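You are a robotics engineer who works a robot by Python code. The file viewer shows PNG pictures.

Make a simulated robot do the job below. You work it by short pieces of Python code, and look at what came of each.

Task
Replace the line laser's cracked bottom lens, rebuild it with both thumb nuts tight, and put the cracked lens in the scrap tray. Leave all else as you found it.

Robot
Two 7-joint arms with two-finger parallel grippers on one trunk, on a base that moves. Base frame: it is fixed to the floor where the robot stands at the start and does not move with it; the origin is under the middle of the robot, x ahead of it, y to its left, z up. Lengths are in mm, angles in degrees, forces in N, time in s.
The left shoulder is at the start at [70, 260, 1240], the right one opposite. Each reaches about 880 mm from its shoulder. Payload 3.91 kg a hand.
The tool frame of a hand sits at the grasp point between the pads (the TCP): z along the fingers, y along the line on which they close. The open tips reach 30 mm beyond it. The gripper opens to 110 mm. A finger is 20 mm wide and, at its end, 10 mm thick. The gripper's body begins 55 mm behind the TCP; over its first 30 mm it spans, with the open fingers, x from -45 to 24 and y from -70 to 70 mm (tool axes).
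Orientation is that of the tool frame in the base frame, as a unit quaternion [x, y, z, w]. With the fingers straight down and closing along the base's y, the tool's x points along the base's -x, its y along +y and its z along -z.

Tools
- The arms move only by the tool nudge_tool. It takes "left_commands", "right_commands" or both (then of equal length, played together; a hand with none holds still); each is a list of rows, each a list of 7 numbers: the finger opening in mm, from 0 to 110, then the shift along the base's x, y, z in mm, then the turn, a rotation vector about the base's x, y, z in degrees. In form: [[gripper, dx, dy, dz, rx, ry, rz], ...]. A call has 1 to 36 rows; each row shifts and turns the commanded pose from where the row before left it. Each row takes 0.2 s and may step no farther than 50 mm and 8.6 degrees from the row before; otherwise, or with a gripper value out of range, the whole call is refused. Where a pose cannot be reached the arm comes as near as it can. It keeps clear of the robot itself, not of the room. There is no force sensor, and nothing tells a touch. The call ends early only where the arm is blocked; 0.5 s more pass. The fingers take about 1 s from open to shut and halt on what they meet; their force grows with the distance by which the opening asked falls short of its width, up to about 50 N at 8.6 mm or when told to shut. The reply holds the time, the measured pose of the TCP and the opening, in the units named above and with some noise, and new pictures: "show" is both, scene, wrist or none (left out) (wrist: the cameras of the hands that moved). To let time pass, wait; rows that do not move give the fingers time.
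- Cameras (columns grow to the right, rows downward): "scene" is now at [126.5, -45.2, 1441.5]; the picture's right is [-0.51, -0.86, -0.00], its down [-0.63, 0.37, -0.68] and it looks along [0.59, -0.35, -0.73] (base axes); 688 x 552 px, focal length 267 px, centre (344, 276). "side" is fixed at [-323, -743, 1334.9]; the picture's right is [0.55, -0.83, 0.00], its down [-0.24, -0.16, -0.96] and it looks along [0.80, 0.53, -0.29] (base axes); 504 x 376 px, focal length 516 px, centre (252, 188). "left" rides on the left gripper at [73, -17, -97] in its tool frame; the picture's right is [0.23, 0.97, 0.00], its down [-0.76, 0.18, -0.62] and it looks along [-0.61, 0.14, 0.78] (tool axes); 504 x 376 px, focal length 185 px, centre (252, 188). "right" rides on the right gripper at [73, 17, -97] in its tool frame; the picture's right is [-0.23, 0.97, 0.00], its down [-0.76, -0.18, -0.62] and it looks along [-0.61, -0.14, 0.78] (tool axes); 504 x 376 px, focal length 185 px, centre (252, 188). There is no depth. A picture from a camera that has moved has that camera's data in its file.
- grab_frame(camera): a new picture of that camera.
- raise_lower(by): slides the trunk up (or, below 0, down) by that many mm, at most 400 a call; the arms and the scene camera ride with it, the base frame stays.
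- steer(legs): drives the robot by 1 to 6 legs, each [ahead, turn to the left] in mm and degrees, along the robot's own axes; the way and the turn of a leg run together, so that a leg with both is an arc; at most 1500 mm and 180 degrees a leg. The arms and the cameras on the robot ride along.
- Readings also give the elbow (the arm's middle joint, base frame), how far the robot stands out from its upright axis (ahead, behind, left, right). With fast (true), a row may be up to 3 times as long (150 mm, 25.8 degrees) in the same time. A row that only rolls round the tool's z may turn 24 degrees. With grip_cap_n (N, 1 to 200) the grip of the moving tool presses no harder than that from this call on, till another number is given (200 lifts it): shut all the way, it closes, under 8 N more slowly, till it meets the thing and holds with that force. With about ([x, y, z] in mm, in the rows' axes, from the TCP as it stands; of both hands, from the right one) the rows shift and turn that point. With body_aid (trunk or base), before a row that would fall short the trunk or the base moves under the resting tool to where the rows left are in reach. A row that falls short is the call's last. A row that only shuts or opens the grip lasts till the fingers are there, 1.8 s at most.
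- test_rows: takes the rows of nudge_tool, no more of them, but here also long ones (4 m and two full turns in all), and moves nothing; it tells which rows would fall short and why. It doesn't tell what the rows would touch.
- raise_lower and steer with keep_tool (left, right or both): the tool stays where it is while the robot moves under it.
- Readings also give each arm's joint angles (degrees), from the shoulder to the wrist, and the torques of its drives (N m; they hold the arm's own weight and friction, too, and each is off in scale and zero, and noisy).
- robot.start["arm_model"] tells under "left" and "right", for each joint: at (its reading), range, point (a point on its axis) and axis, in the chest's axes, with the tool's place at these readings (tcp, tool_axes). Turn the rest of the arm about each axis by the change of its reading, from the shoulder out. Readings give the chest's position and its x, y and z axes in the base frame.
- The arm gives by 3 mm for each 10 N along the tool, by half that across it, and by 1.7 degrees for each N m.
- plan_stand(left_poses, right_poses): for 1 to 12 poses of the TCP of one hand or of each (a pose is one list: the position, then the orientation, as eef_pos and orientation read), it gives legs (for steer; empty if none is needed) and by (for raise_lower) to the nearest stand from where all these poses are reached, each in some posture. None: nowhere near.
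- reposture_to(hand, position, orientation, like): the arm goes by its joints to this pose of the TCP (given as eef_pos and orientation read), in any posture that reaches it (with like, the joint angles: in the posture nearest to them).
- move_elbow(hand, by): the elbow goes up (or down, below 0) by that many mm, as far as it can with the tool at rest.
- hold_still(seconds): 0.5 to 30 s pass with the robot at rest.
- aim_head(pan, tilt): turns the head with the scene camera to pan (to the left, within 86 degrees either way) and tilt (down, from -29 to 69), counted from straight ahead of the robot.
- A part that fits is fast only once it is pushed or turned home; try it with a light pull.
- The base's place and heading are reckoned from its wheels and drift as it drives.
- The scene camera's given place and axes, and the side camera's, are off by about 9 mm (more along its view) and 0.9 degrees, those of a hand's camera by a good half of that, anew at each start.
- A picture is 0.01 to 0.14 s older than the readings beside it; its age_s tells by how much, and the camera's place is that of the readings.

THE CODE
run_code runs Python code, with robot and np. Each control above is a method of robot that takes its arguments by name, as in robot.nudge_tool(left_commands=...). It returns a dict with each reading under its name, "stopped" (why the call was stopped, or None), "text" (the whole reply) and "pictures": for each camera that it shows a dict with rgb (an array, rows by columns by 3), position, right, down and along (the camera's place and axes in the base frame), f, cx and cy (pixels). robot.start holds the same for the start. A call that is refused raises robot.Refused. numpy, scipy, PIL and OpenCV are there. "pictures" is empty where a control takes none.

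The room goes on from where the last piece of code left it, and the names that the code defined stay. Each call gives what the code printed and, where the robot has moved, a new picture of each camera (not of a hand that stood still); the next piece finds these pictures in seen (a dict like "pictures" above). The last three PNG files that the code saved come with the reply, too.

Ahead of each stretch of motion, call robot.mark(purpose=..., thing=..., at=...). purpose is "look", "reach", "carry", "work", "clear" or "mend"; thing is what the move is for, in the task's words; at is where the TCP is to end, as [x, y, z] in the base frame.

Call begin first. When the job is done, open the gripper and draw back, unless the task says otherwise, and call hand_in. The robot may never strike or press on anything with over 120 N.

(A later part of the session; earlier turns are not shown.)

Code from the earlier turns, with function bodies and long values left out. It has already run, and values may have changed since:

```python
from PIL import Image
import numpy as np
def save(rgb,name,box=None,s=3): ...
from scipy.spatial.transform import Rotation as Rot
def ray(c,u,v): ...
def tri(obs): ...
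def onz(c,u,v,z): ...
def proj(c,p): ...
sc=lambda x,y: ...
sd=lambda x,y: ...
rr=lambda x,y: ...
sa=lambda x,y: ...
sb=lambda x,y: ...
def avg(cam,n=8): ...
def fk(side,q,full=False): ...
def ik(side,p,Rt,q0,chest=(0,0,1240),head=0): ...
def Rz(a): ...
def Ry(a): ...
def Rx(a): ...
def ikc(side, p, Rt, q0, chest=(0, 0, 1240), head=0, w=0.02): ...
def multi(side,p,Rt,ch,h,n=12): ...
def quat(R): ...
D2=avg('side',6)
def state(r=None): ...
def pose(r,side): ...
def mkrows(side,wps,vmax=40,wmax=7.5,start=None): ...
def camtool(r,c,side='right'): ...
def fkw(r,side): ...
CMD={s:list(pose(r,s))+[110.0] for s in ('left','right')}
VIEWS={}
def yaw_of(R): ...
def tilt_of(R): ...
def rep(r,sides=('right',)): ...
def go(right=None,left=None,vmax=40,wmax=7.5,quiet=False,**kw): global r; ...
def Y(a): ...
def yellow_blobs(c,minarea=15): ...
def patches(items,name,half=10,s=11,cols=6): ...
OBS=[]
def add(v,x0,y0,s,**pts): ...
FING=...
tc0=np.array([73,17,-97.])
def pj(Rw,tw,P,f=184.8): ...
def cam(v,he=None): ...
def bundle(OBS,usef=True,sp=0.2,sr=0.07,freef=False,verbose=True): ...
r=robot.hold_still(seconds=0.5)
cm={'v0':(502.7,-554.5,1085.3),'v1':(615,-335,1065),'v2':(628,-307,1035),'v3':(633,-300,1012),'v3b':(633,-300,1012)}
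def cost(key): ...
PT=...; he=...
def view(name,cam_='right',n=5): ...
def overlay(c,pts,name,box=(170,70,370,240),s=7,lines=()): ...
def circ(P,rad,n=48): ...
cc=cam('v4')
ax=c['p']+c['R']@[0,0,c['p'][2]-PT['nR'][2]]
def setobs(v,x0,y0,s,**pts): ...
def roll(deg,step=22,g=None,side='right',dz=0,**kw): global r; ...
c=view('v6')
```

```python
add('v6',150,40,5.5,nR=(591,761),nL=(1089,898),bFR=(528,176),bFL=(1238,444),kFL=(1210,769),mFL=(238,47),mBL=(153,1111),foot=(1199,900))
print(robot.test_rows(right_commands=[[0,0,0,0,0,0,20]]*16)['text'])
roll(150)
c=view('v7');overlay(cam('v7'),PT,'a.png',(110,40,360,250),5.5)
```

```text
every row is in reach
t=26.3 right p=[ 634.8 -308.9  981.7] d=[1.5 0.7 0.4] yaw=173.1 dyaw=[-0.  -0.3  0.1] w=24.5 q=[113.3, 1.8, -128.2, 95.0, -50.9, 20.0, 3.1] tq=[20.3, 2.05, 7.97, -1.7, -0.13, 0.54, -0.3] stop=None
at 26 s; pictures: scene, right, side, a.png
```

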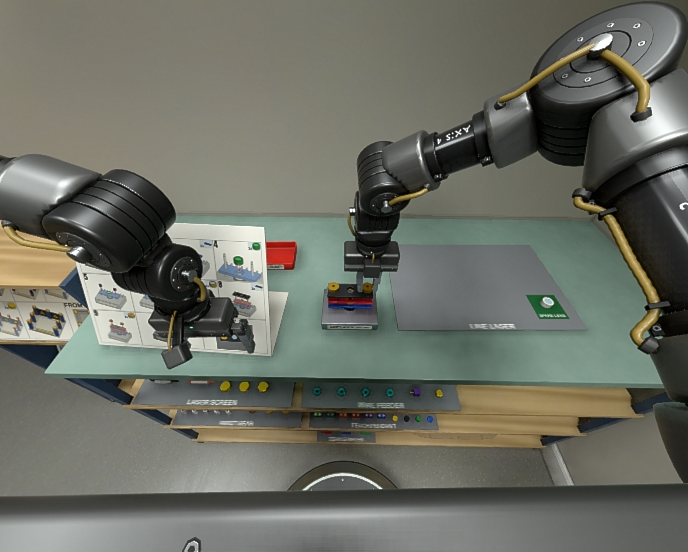

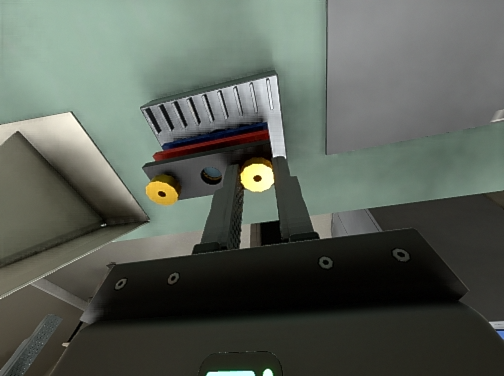

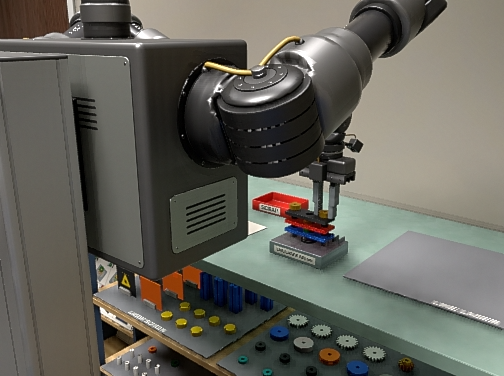

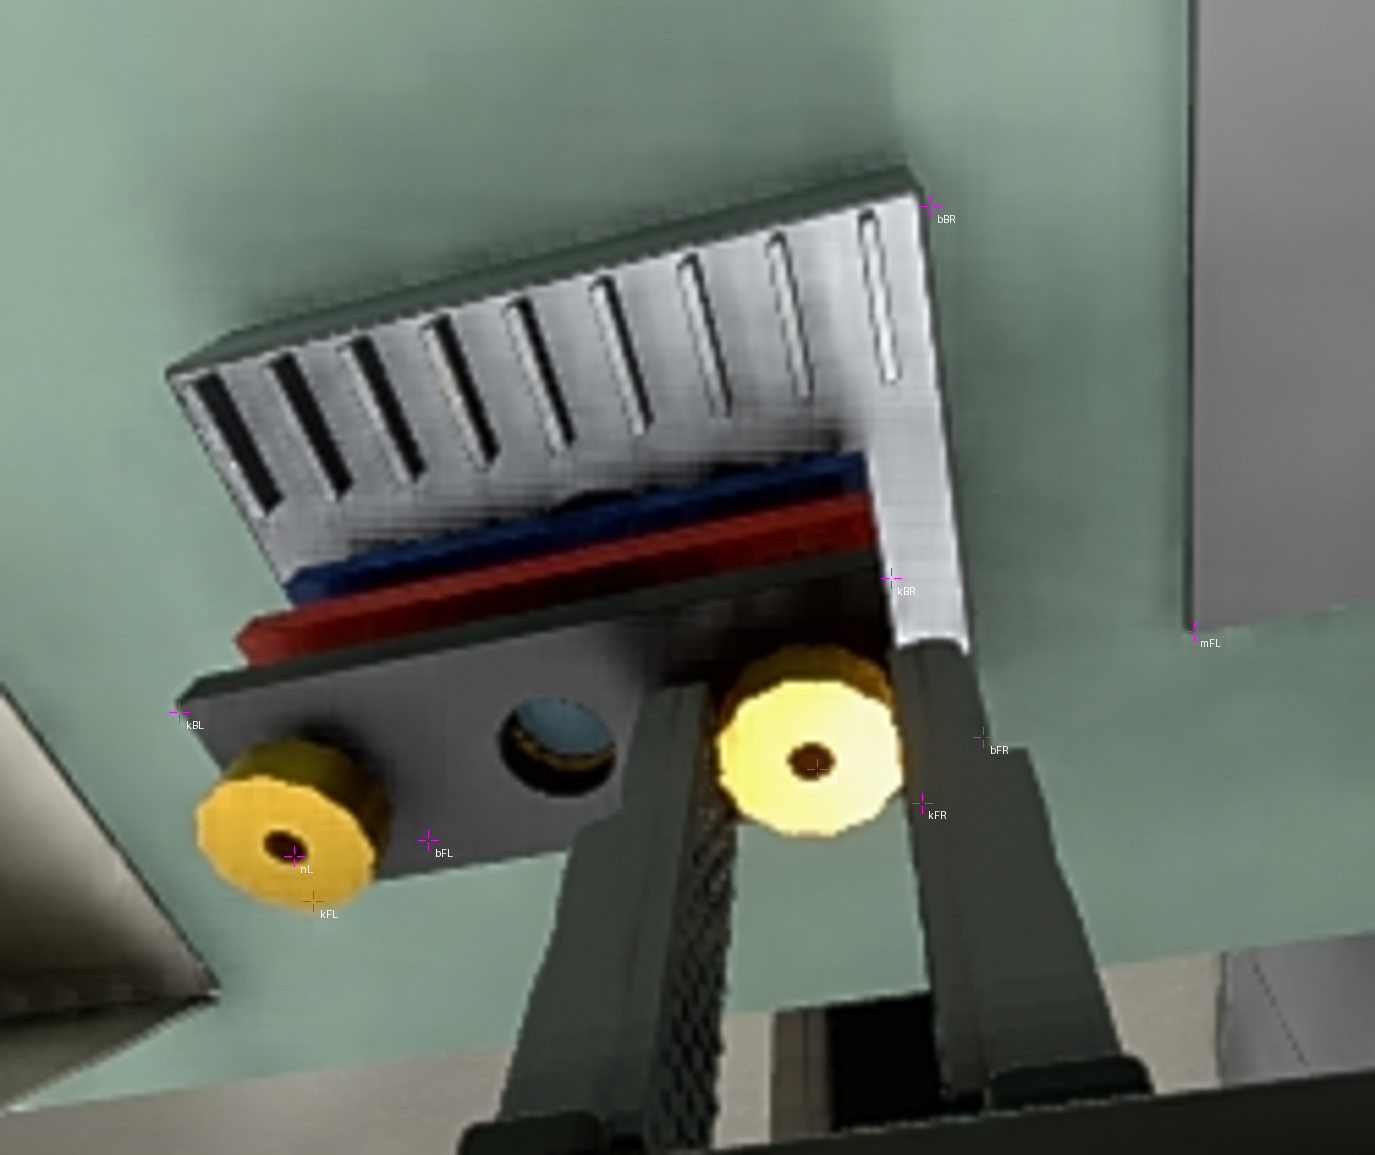

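```python
add('v7',110,40,5.5,nL=(285,847),bBR=(921,193),bBL=(166,375),kBL=(177,705),kBR=(882,568),mFL=(1190,631))
def roll(deg,step=23,g=None,side='right',dz=0,dxy=(0,0),pre=(),post=(),**kw):
    """roll about vertical; any shift goes into the first (8 deg) row"""
    global r
    p,R,g0=CMD[side];g=g0 if g is None else g
    rows=[list(x) for x in pre];rest=deg
    if dz or any(dxy):
        a=np.sign(deg)*min(8.0,abs(deg));rows.append([float(g),dxy[0],dxy[1],dz,0,0,a]);rest-=a
    n=int(np.ceil(abs(rest)/step-1e-9))
    rows+=[[float(g),0,0,0,0,0,rest/n]]*n if n else []
    rows+=[list(x) for x in post]
    rows=[[float(x) for x in w] for w in rows]
    r=robot.nudge_tool(**{side+'_commands':rows},**kw)
    for w in rows: p=p+w[1:4];R=Rot.from_rotvec(np.radians(w[4:7])).as_matrix()@R
    CMD[side]=[p,R,rows[-1][0]];rep(r,(side,))
    if r['stopped']: print(r['text'])
    return r
roll(166,dz=2.5)
c=view('v8');overlay(cam('v8'),PT,'a.png',(150,40,400,250),5.5)
```

```text
t=28.4 right p=[ 633.7 -309.1  980.9] d=[ 0.4  0.5 -2.9] yaw=-20.7 dyaw=[ 0.1 -0.   0.3] w=24.5 q=[115.5, 0.0, -132.7, 95.7, -45.4, 21.5, -160.8] tq=[22.57, 3.7, 7.54, -3.56, -0.38, 0.42, -0.31] stop=None
at 28 s; pictures: scene, right, side, a.png
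```

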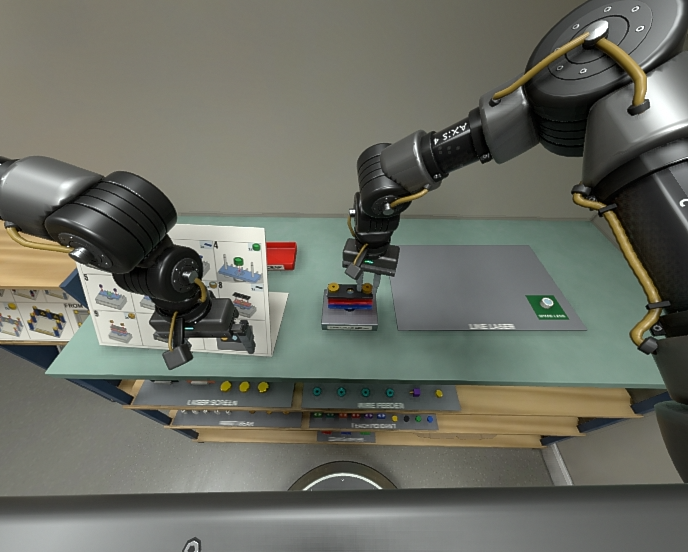

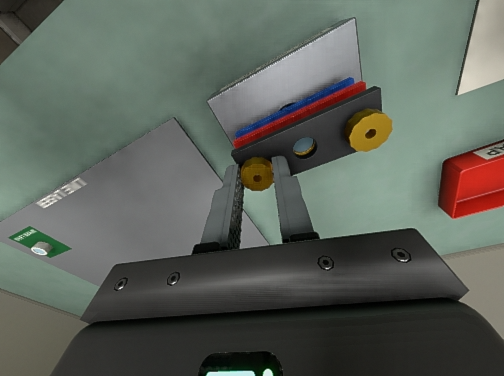

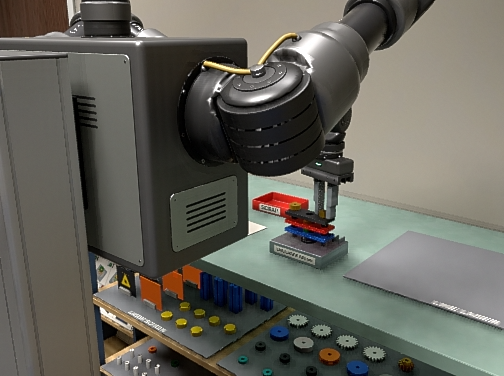

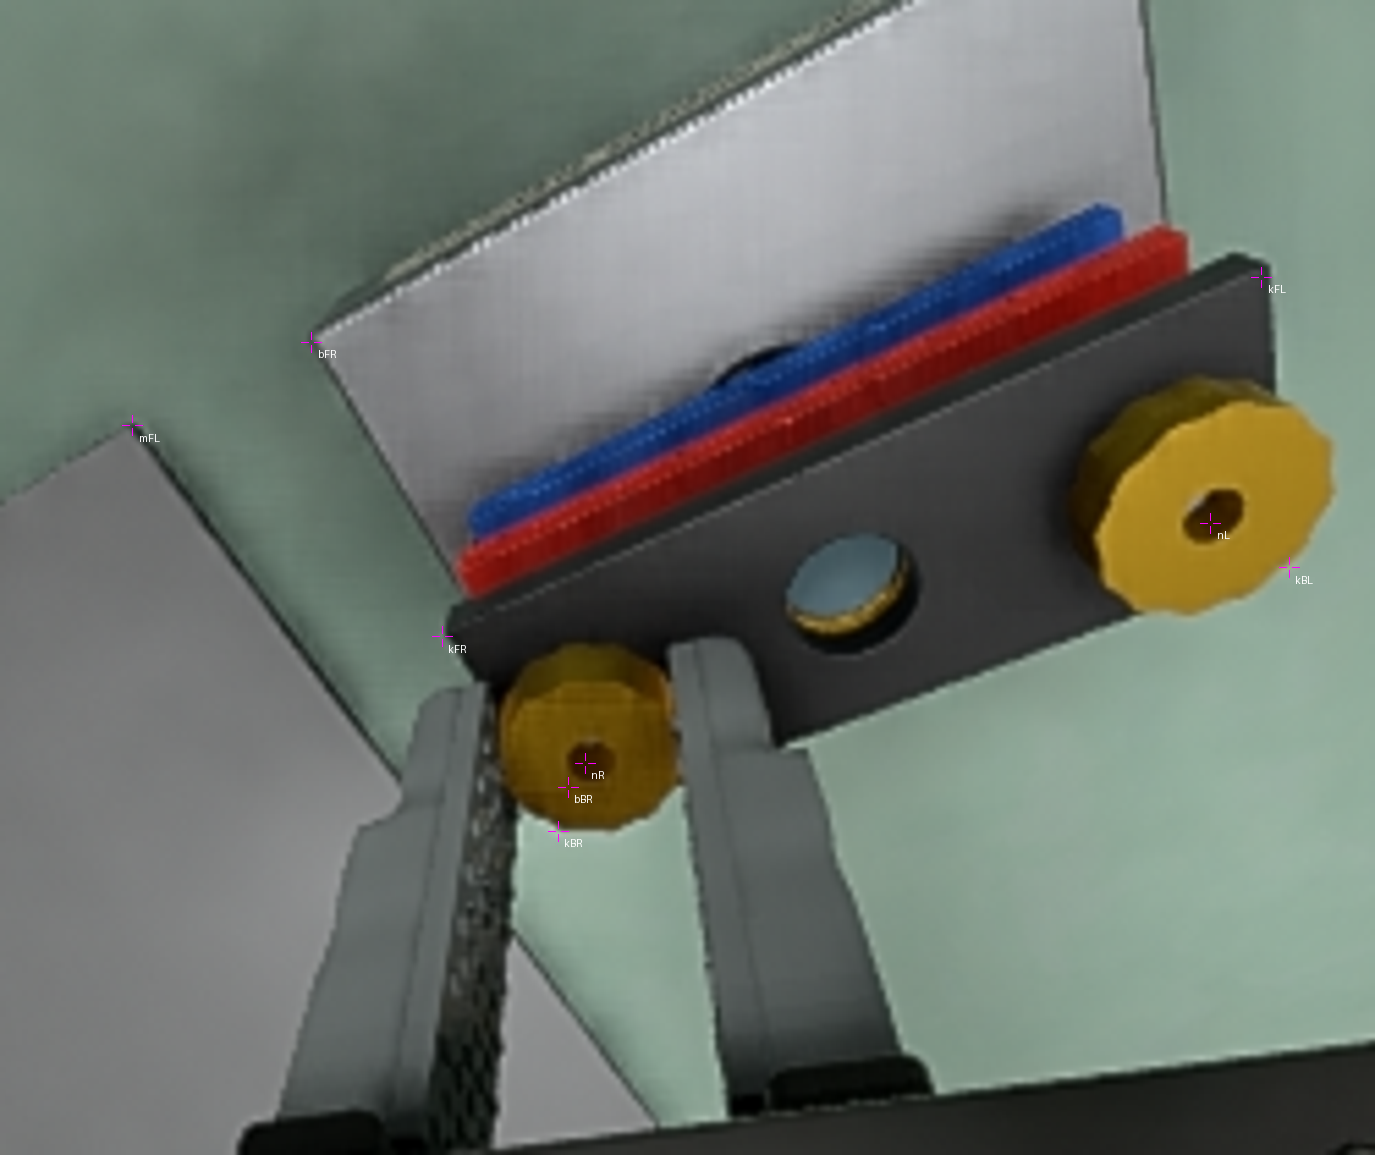

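```python
add('v8',150,40,5.5,nL=(1213,515),bFR=(313,339),kFL=(1270,267),kFR=(446,628),mFL=(133,425))
add('v5',150,40,5.5,nR=(591,761),nL=(1197,713),bFR=(390,244),bFL=(1247,139),kFL=(1295,518),kFR=(482,590),mFL=(141,255))
for v in ('v5','v6','v7','v8'): VIEWS[v]['p']=(VIEWS[v]['pr']+VIEWS[v]['pk'])/2
FING+= [('v5',(10,1,30),150+670/5.5,40+647/5.5)]
he,PT=bundle(OBS,True,sp=0.7,sr=0.15)
for v in VIEWS: print(v,VIEWS[v]['p'],VIEWS[v]['pr'],VIEWS[v]['pk'],VIEWS[v]['pc'])
```

```text
t [ 76.42  16.01 -91.81] rot [ 0.63 -0.78 -0.65] f 184.8006309006983 fg [-0.93 -0.14] sd [0.52 0.42 0.85 0.19 0.14 0.15 0.05] rms px 0.20435782540873218
fing res [ 0.59 -0.58  0.58  0.97 -1.28  0.24  0.79 -0.17  0.4  -0.22 -0.62  0.06
 -0.52  0.27 -0.51 -0.42  0.66 -0.23 -0.63  0.34]
v0 [-0.01  0.17 -0.11  0.03  0.1  -0.01]
v1 [ 0.63 -0.51  0.42 -0.07 -0.14 -0.07]
v2 [ 0.49  0.22 -0.04 -0.17  0.   -0.  ]
v3 [-0.31  0.42 -0.59  0.09  0.09  0.04]
v4 [ 0.15  0.45 -0.42 -0.06 -0.09  0.08]
v5 [-0.07  0.29  0.05  0.03 -0.05  0.02]
v6 [-0.41 -0.24  0.76  0.13 -0.05 -0.02]
v7 [-0.24 -0.74 -0.44  0.01 -0.01 -0.  ]
v8 [-0.16 -0.14  0.41  0.    0.09 -0.03]
bBL [ 704.16 -257.34  954.54] [ 2.96 54.62 83.72]
bBR [ 682.69 -345.27  883.  ] [0.49 0.43 1.37]
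bFL [ 596.55 -197.42  884.09] [0.71 1.28 2.37]
bFR [ 578.16 -330.06  882.63] [0.4  0.39 1.34]
foot [ 725.04 -112.17  852.28] [2.1  2.65 3.27]
kBL [ 665.94 -221.93  946.95] [0.59 0.94 1.29]
kBR [ 651.33 -325.67  945.6 ] [0.42 0.36 1.01]
kFL [ 628.2  -216.21  946.09] [0.62 0.72 1.22]
kFR [ 613.51 -319.67  945.45] [0.4  0.33 1.08]
mBL [ 888.34 -421.62  852.89] [1.99 1.02 2.19]
mFL [ 570.99 -383.03  853.98] [0.45 0.55 1.35]
nL [ 645.13 -232.02  959.81] [0.51 0.52 0.95]
nR [ 634.43 -309.4   959.82] [0.48 0.31 1.05]
v0 [ 502.3 -554.7 1084.9] [ 502.7 -554.5 1085.3] [ 501.5 -555.2 1084. ] [ 502.7 -554.5 1085.3]
v1 [ 615.9 -335.4 1064.3] [ 617.  -336.  1064.5] [ 615.8 -335.2 1063.5] [ 615. -335. 1065.]
v2 [ 627.4 -306.9 1035.1] [ 626.7 -307.2 1034.8] [ 627.4 -306.5 1035.5] [ 628. -307. 1035.]
v3 [ 633.4 -301.  1011.1] [ 633.5 -301.3 1010.3] [ 633.6 -301.7 1011. ] [ 633. -300. 1012.]
v3b [ 633.3 -300.9 1011.1] [ 633.6 -301.1 1010.4] [ 633.4 -301.5 1010.9] [ 633. -300. 1012.]
v4 [ 633.8 -309.6  981. ] [ 634.2 -308.9  980.2] [ 633.7 -310.4  981.3] [ 633.6 -309.6  981.5]
v5 [ 634.  -309.5  980.7] [ 634.2 -308.8  980.2] [ 633.8 -310.2  981.2] [ 633.3 -309.6  981.3]
v6 [ 634.3 -309.2  979.9] [ 634.1 -309.   980.2] [ 634.4 -309.4  979.6] [ 633.3 -309.6  981.3]
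v7 [ 635.1 -309.1  981.6] [ 634.8 -308.9  981.7] [ 635.4 -309.3  981.5] [ 633.3 -309.6  981.3]
v8 [ 634.4 -309.1  980.6] [ 633.7 -309.1  980.9] [ 635.1 -309.1  980.2] [ 633.3 -309.6  983.8]
at 28 s; pictures: none, as the robot has not moved
```

```python
HE=he
def q7(): return r['right_joint angles'][6]
def stroke_out(xy,zg,back=None,fwd=None,pull=2.2,opn=36):
    global r
    p,R,g=CMD['right']
    back=back if back is not None else min(335,164-q7()); fwd=fwd or back
    d=np.array([xy[0],xy[1],zg])-p
    nb=int(np.ceil((back-8)/23.9));nf=int(np.ceil((fwd-8)/23.9))
    rows=[[opn,0,0,0,0,0,0],[opn,*d,0,0,-8]]+[[opn,0,0,0,0,0,-(back-8)/nb]]*nb+[[0,0,0,0,0,0,0],[0,0,0,pull,0,0,8]]+[[0,0,0,0,0,0,(fwd-8)/nf]]*nf
    return play(rows)
def play(rows,side='right',**kw):
    global r
    rows=[[float(x) for x in w] for w in rows];p,R,g=CMD[side]
    r=robot.nudge_tool(**{side+'_commands':rows},**kw)
    for w in rows: p=p+w[1:4];R=Rot.from_rotvec(np.radians(w[4:7])).as_matrix()@R
    CMD[side]=[p,R,rows[-1][0]];rep(r,(side,))
    if r['stopped']: print(r['text'])
    return r
turnsR=340
stroke_out((633.9,-309.5),981.6,back=328,fwd=328);turnsR+=328
c=view('v9');overlay(cam('v9'),PT,'a.png',(150,40,400,250),5.5);print(c['pk'],c['pc'])
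```

```text
t=36.5 right p=[ 633.7 -309.1  980.6] d=[-0.2  0.4 -3.2] yaw=-20.7 dyaw=[ 0.1 -0.   0.3] w=24.5 q=[115.6, -0.1, -132.8, 95.7, -45.2, 21.6, -160.7] tq=[23.19, 2.62, 8.8, -4.63, 0.0, -0.01, -0.32] stop=None
[ 635.1 -309.1  979.9] [ 633.9 -309.5  983.8]
at 36 s; pictures: scene, side, a.png
```

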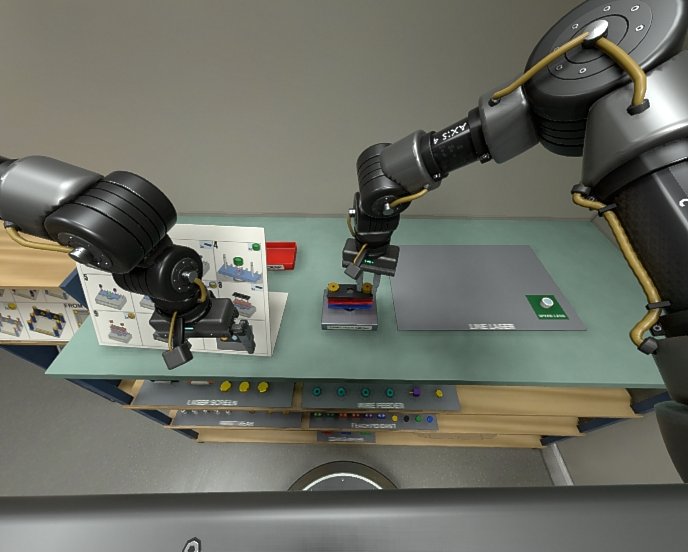

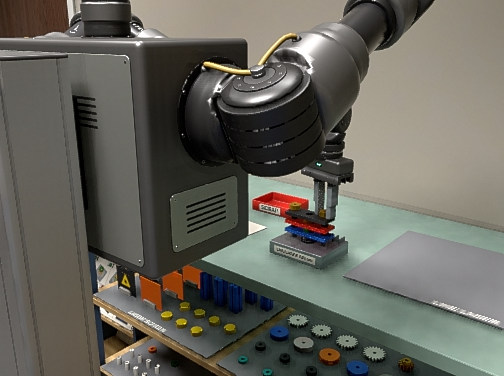

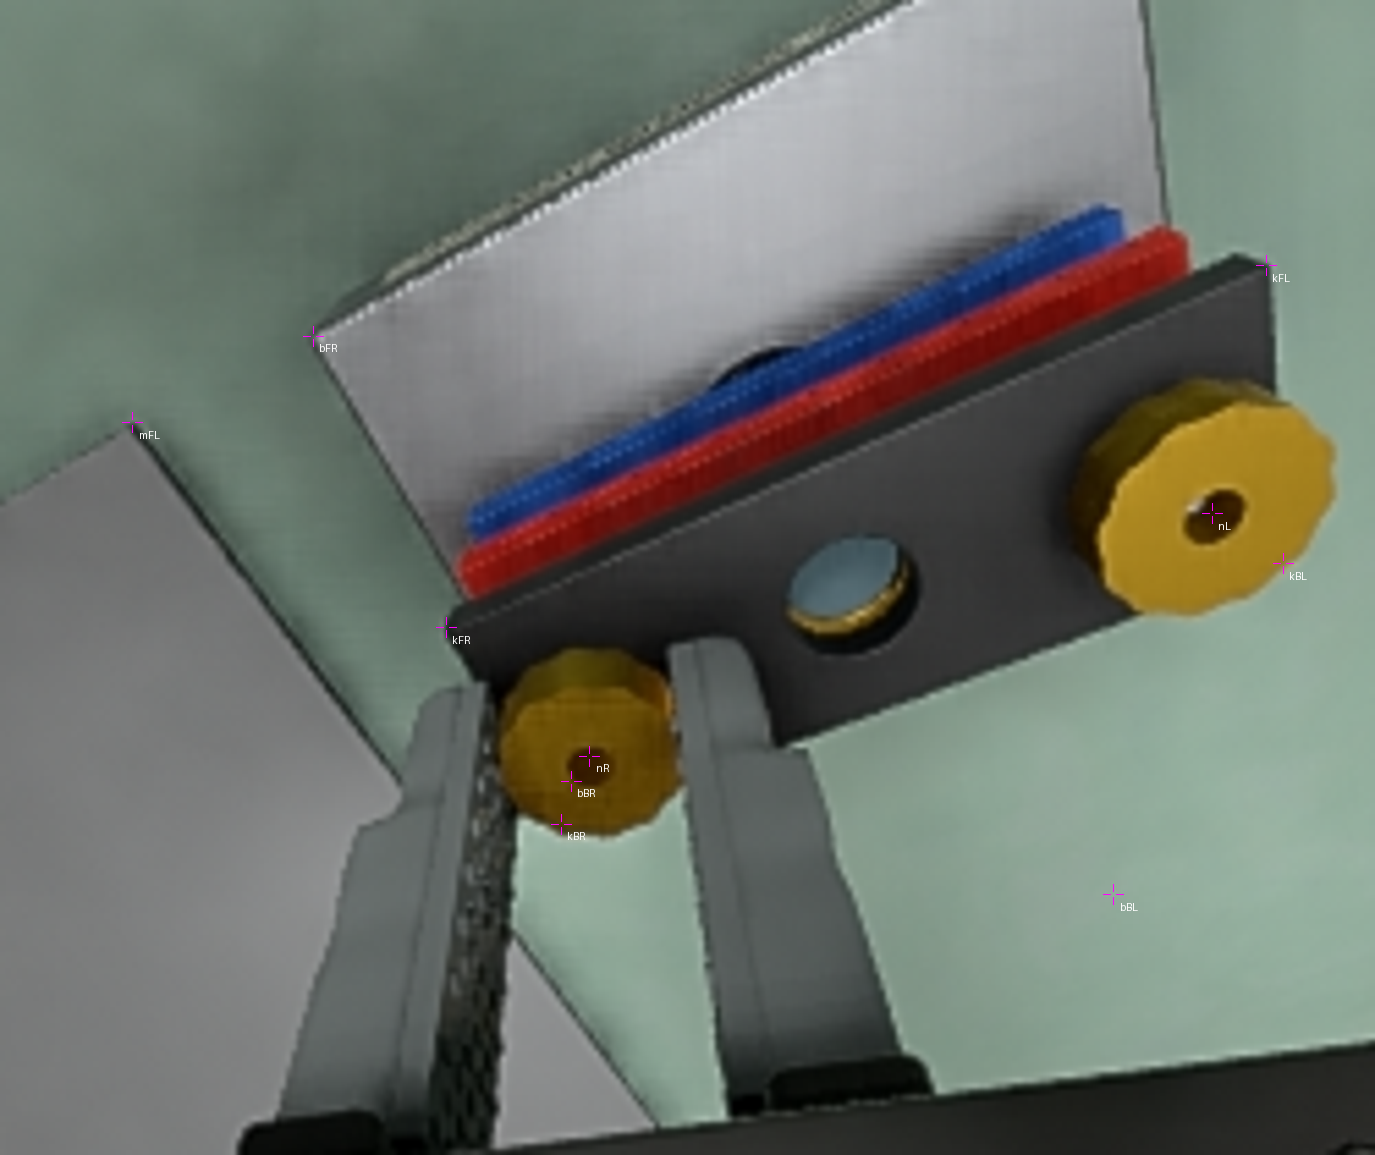

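```python
def hole_px(c,guess,rad=7):
    im=c['rgb'].astype(float);u0,v0=int(guess[0]),int(guess[1])
    for it in range(2):
        P=im[v0-rad:v0+rad+1,u0-rad:u0+rad+1];y=P[...,0]+P[...,1]-2*P[...,2]
        yy,xx=np.mgrid[-rad:rad+1,-rad:rad+1];rr_=np.hypot(xx,yy)
        bg=np.median(y[(rr_>rad-1.5)&(rr_<=rad+.5)]);lo=np.percentile(y[rr_<3],40)
        w=np.clip((bg-y)/(bg-lo),0,1);w[w<0.25]=0;w[rr_>rad-0.5]=0
        u=u0+0.5+(w*xx).sum()/w.sum();v=v0+0.5+(w*yy).sum()/w.sum();u0,v0=int(u),int(v)
    return np.array([u,v])
with np.printoptions(precision=2):
    for v in ('v5','v6','v7','v8','v9'): print(v,hole_px(VIEWS[v],(257,178)))
stroke_out((633.9,-309.5),982.8,back=328,fwd=328,pull=2.5);turnsR+=328
c=view('v10');overlay(cam('v10'),PT,'a.png',(150,40,400,250),5.5);print(c['pk'],c['pc'],hole_px(c,(257,178)))
```

```text
v5 [257.52 178.63]
v6 [257.75 178.68]
v7 [260.88 178.51]
v8 [257.28 178.55]
v9 [257.28 179.71]
t=44.6 right p=[ 633.9 -309.1  982.8] d=[ 0.   0.4 -2.5] yaw=-21.1 dyaw=[ 0.   0.  -0.1] w=24.5 q=[116.2, -0.5, -133.5, 95.7, -44.5, 22.2, -160.1] tq=[23.62, 3.5, 9.08, -5.74, 0.07, -0.38, -0.31] stop=None
[ 633.5 -310.4  983.5] [ 633.9 -309.5  985.3] [257.3 179. ]
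at 45 s; pictures: scene, side, a.png
```

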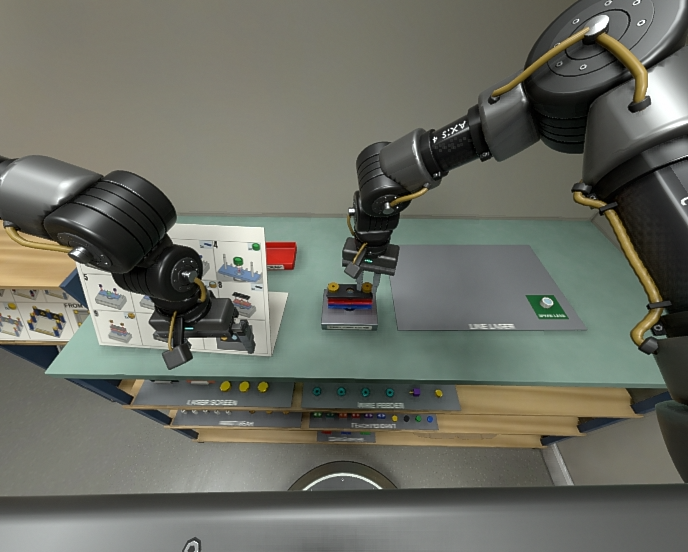

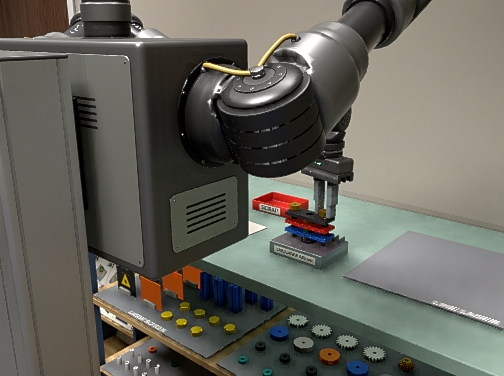

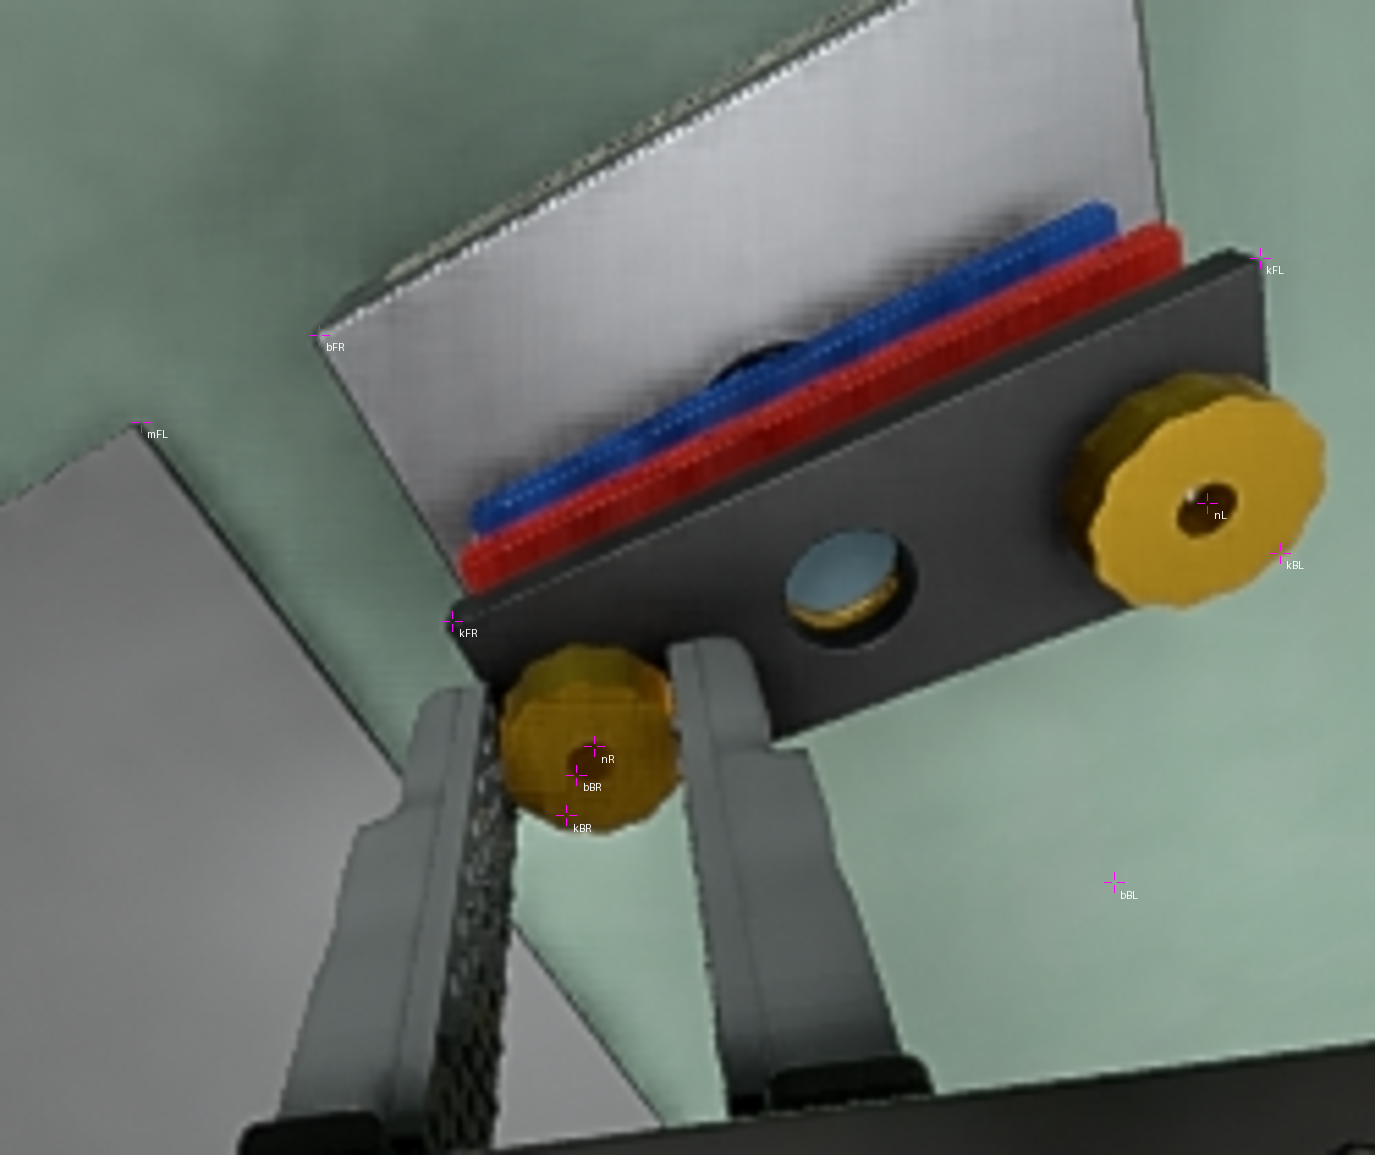

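```python
zg=983.8
for k in range(3):
    stroke_out((633.9,-309.5),zg,back=328,fwd=328,pull=2.8);turnsR+=328
    c=view(f'oR{k}',n=3);print(turnsR,c['pk']-c['pc'],hole_px(c,(257,178)))
    dz=(c['pr'][2]+c['pk'][2])/2-c['pc'][2]
    zg+=1.0
    if dz>-1.5 or r['stopped']: break
overlay(cam(c),PT,'a.png',(150,40,400,250),5.5)
```

```text
t=52.8 right p=[ 633.4 -309.4  984.5] d=[-0.5  0.1 -2.1] yaw=-21.0 dyaw=[0.1 0.1 0. ] w=24.5 q=[115.1, 0.7, -130.9, 95.6, -47.5, 21.4, -161.4] tq=[25.07, 3.74, 9.48, -7.11, -0.19, -0.42, -0.31] stop=None
1324 [-0.1 -1.  -3.5] [257.2 179.1]
t=61.5 right p=[ 632.8 -308.   988.3] d=[-1.1  1.5  0.7] yaw=-21.0 dyaw=[-0.1  0.1  0. ] w=24.5 q=[116.0, 0.1, -132.0, 95.6, -46.3, 22.3, -160.7] tq=[21.42, 3.53, 8.47, -4.25, -0.03, -0.13, -0.23] stop=None
1652 [-0.7  0.1 -1.5] [257.6 178.5]
at 62 s; pictures: scene, right, side, a.png
```

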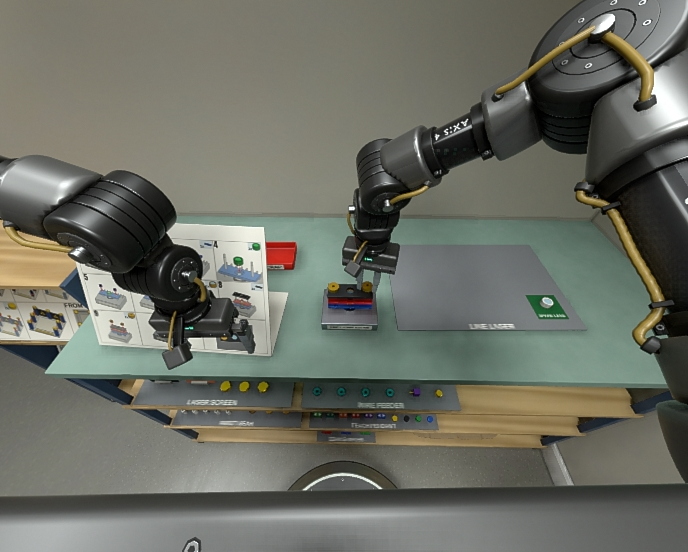

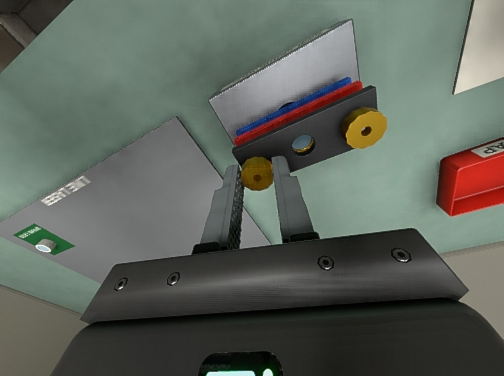

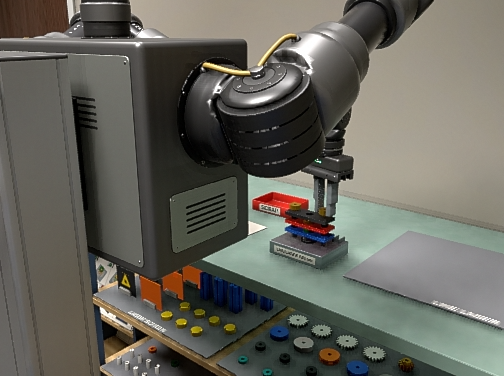

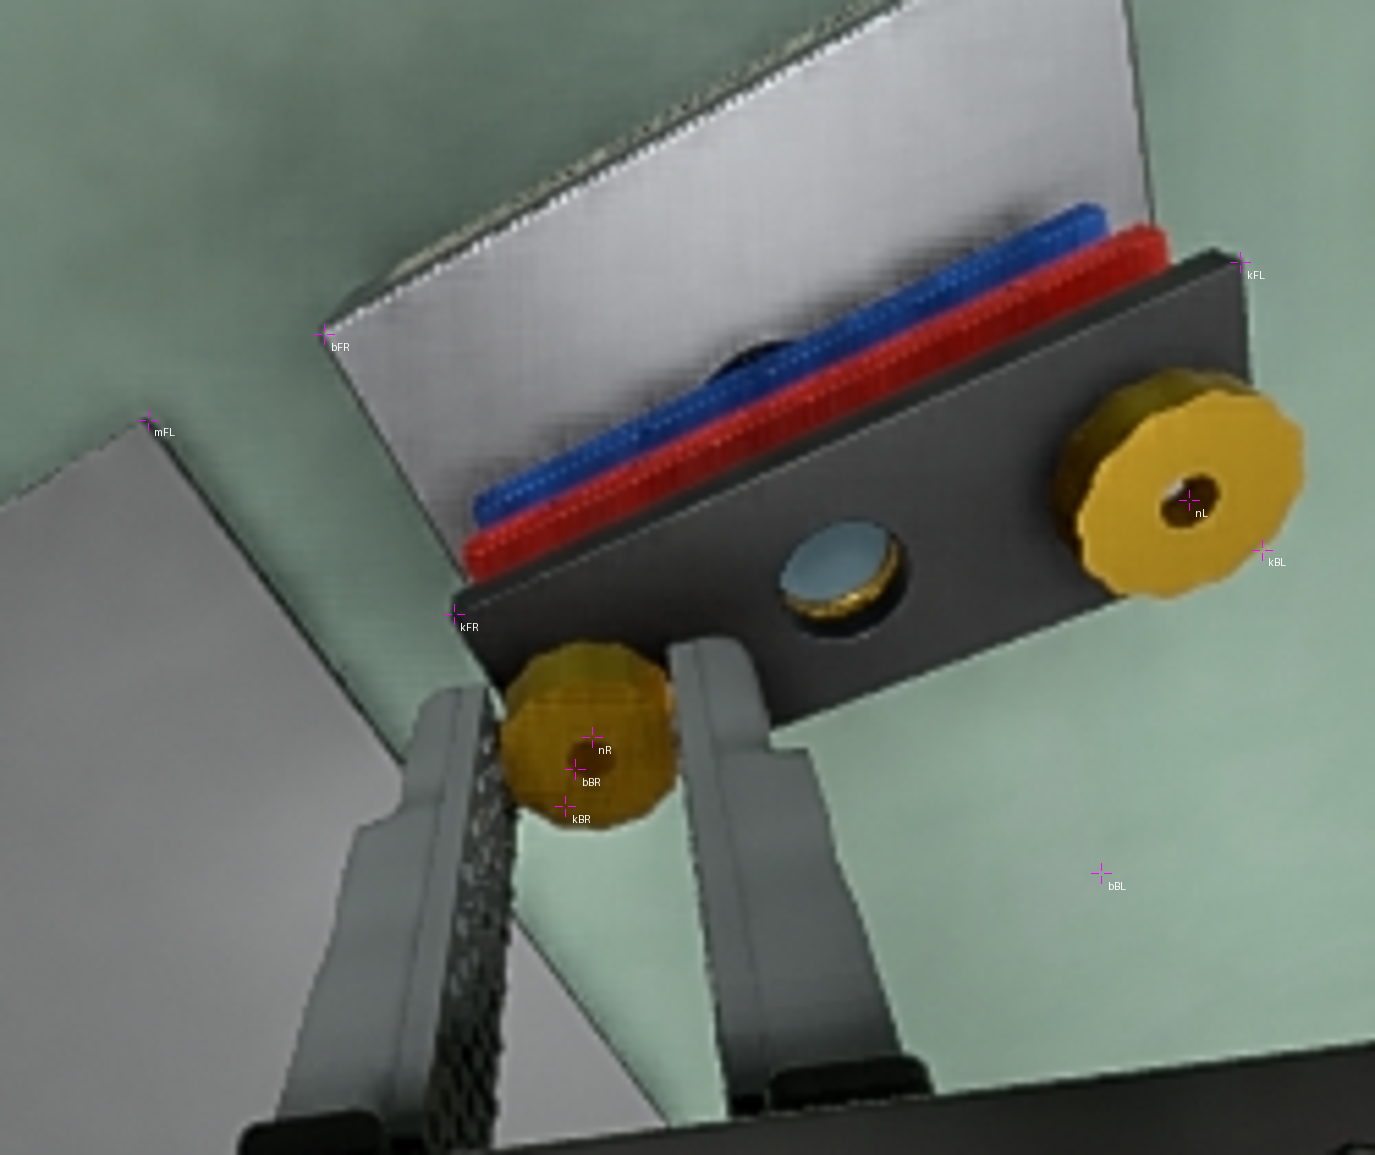

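```python
robot.mark(purpose='carry',thing="right thumb nut, to the mat",at=[610,-433,889])
go(right=[((633.9,-309.5,992),None,0,2)])
c=view('oRup',n=3);print(c['pk']-c['pc'],hole_px(c,(257,178)))
D=avg('side',3);save(D['rgb'],'a.png',(265,170,365,280),9)
```

```text
t=62.4 right p=[ 632.9 -309.4  991.1] d=[-1.   0.1 -0.9] yaw=-21.0 dyaw=[-0.1  0.1  0. ] w=24.5 q=[116.6, 0.3, -131.8, 96.0, -46.4, 22.6, -160.6] tq=[21.45, 3.17, 8.41, -4.33, -0.06, -0.09, -0.23] stop=None
[-1.1  0.5  0.3] [257.5 178.6]
at 62 s; pictures: scene, right, side, a.png
```

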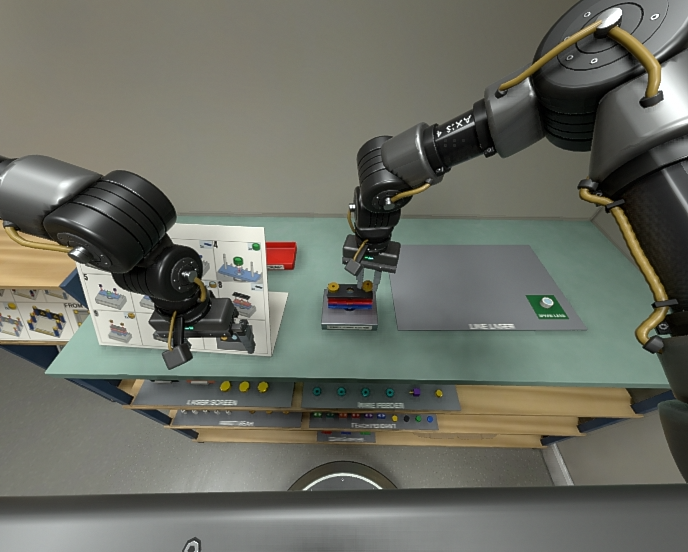

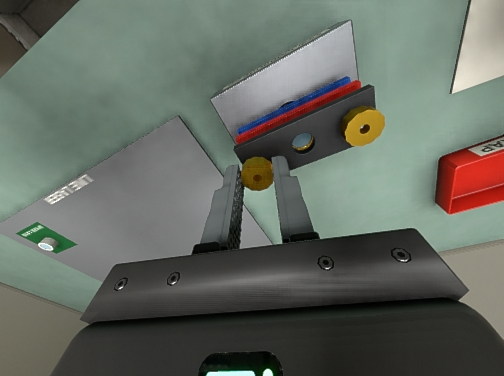

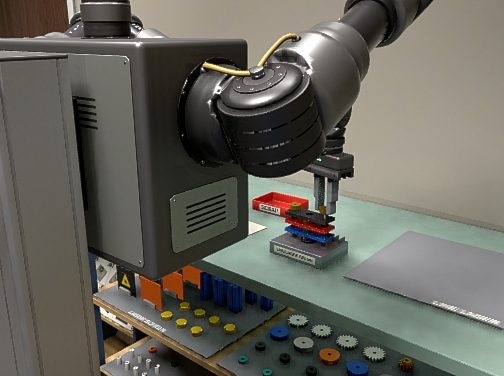

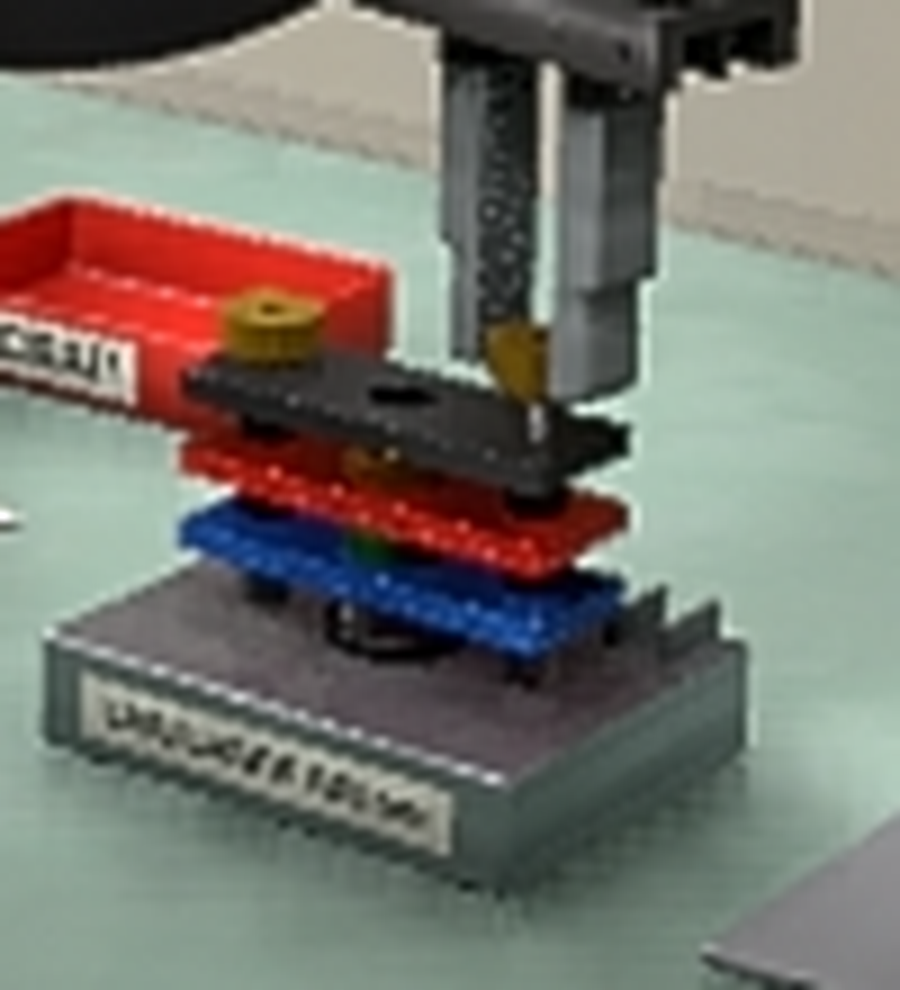

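```python
def path(side,wps,vmax=35,wmax=8.2):
    """wps: (pos,yaw_unwrapped_delta,grip,n)"""
    p,R,g=CMD[side];rows=[]
    for w in wps:
        p1=np.array(w[0],float) if w[0] is not None else p;da=w[1];g1=g if w[2] is None else w[2]
        n=max(1,int(np.ceil(max(np.linalg.norm(p1-p)/vmax,abs(da)/wmax))),w[3] if len(w)>3 else 1)
        rows+=[[g1,*((p1-p)/n),0,0,da/n]]*n;p,g=p1,g1
    return rows
NUTR=np.array([608,-448.])
play(path('right',[((633.9,-309.5,1003),-8,0,1),((622,-380,1000),-64,0),((609,-440,950),-56,0),((*NUTR,900),-32,0),((*NUTR,889.5),-5,0,3)]))
c=view('nRmat');print(c['pk']-c['pc'],hole_px(c,(257,178)))
overlay(cam(c),PT,'a.png',(130,60,400,260),5)
```

```text
t=67.4 right p=[ 604.7 -447.2  892.5] d=[-3.3  0.8  3. ] yaw=174.0 dyaw=[-0.1 -0.3  0. ] w=24.5 q=[97.2, 24.1, -120.7, 100.7, -61.6, 1.3, -14.8] tq=[17.93, -1.88, 8.75, -1.03, 0.26, -0.14, -0.19] stop=None
[-2.9 -0.   2.3] [256.9 177.6]
at 67 s; pictures: scene, right, side, a.png
```

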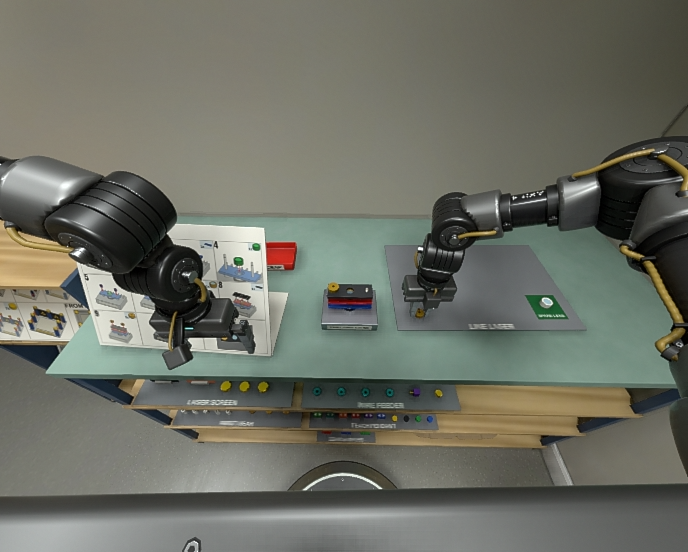

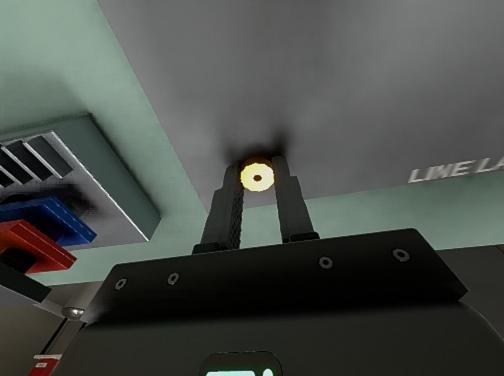

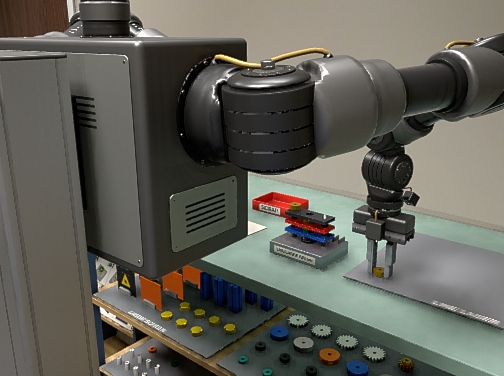

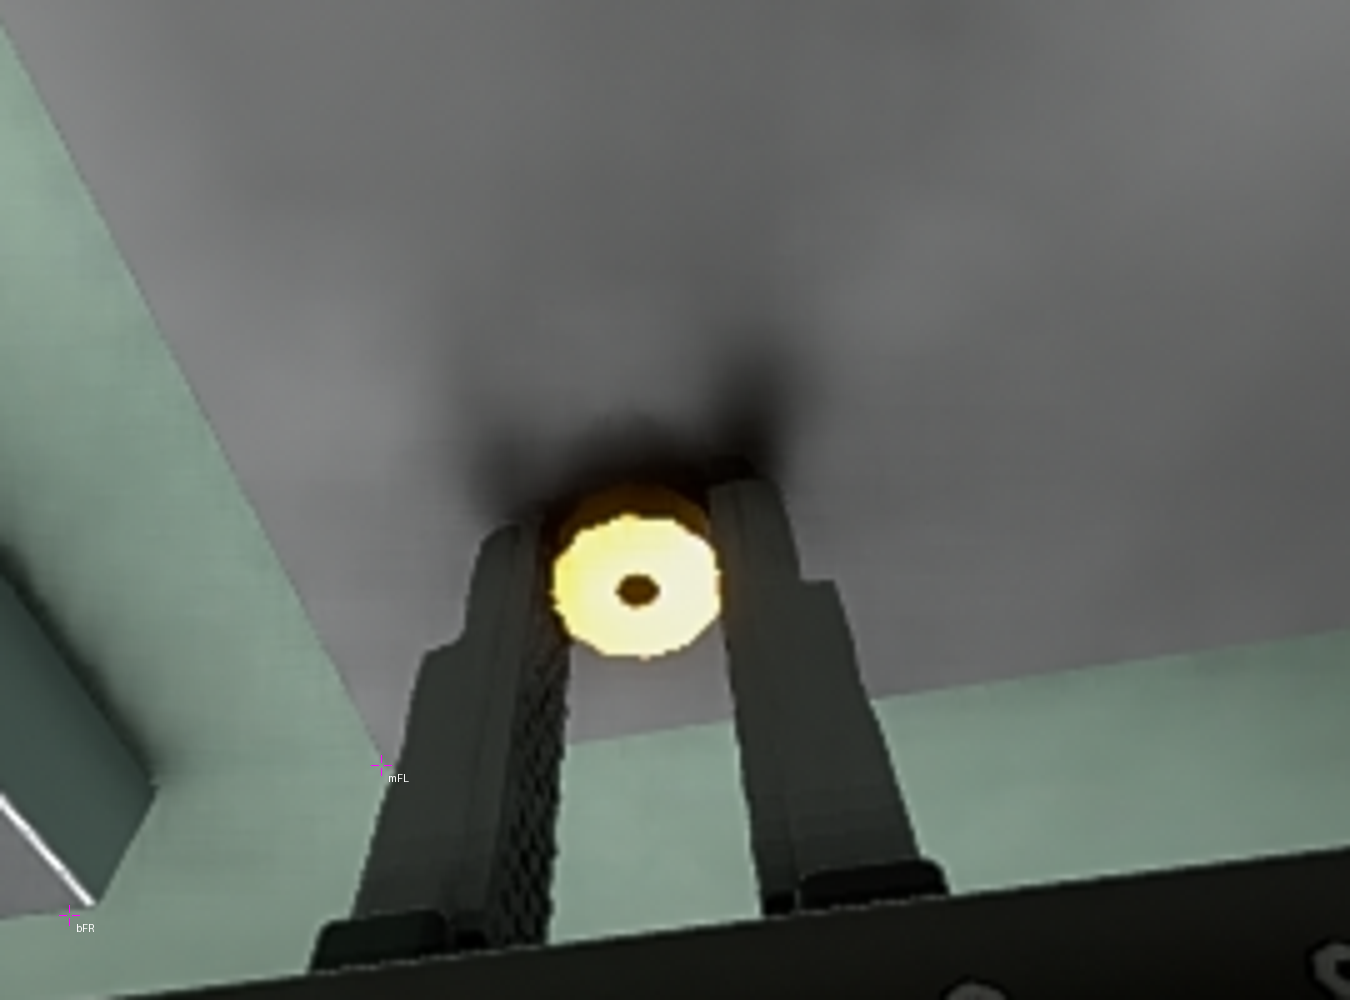

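```python
Dn=avg('side',6)
box=(255,190,400,290)
a=np.concatenate([D2['rgb'][190:290,255:400],Dn['rgb'][190:290,255:400]],0)
save(a,'a.png',None,6)
d=np.abs(D2['rgb']-Dn['rgb']).mean(2)[190:290,255:400];save(np.clip(np.dstack([d]*3)*4,0,255),'b.png',None,6)
overlay(cam(c),PT,'c.png',(0,90,250,330),5.5)
```

```text
at 67 s; pictures: a.png, b.png, c.png
```

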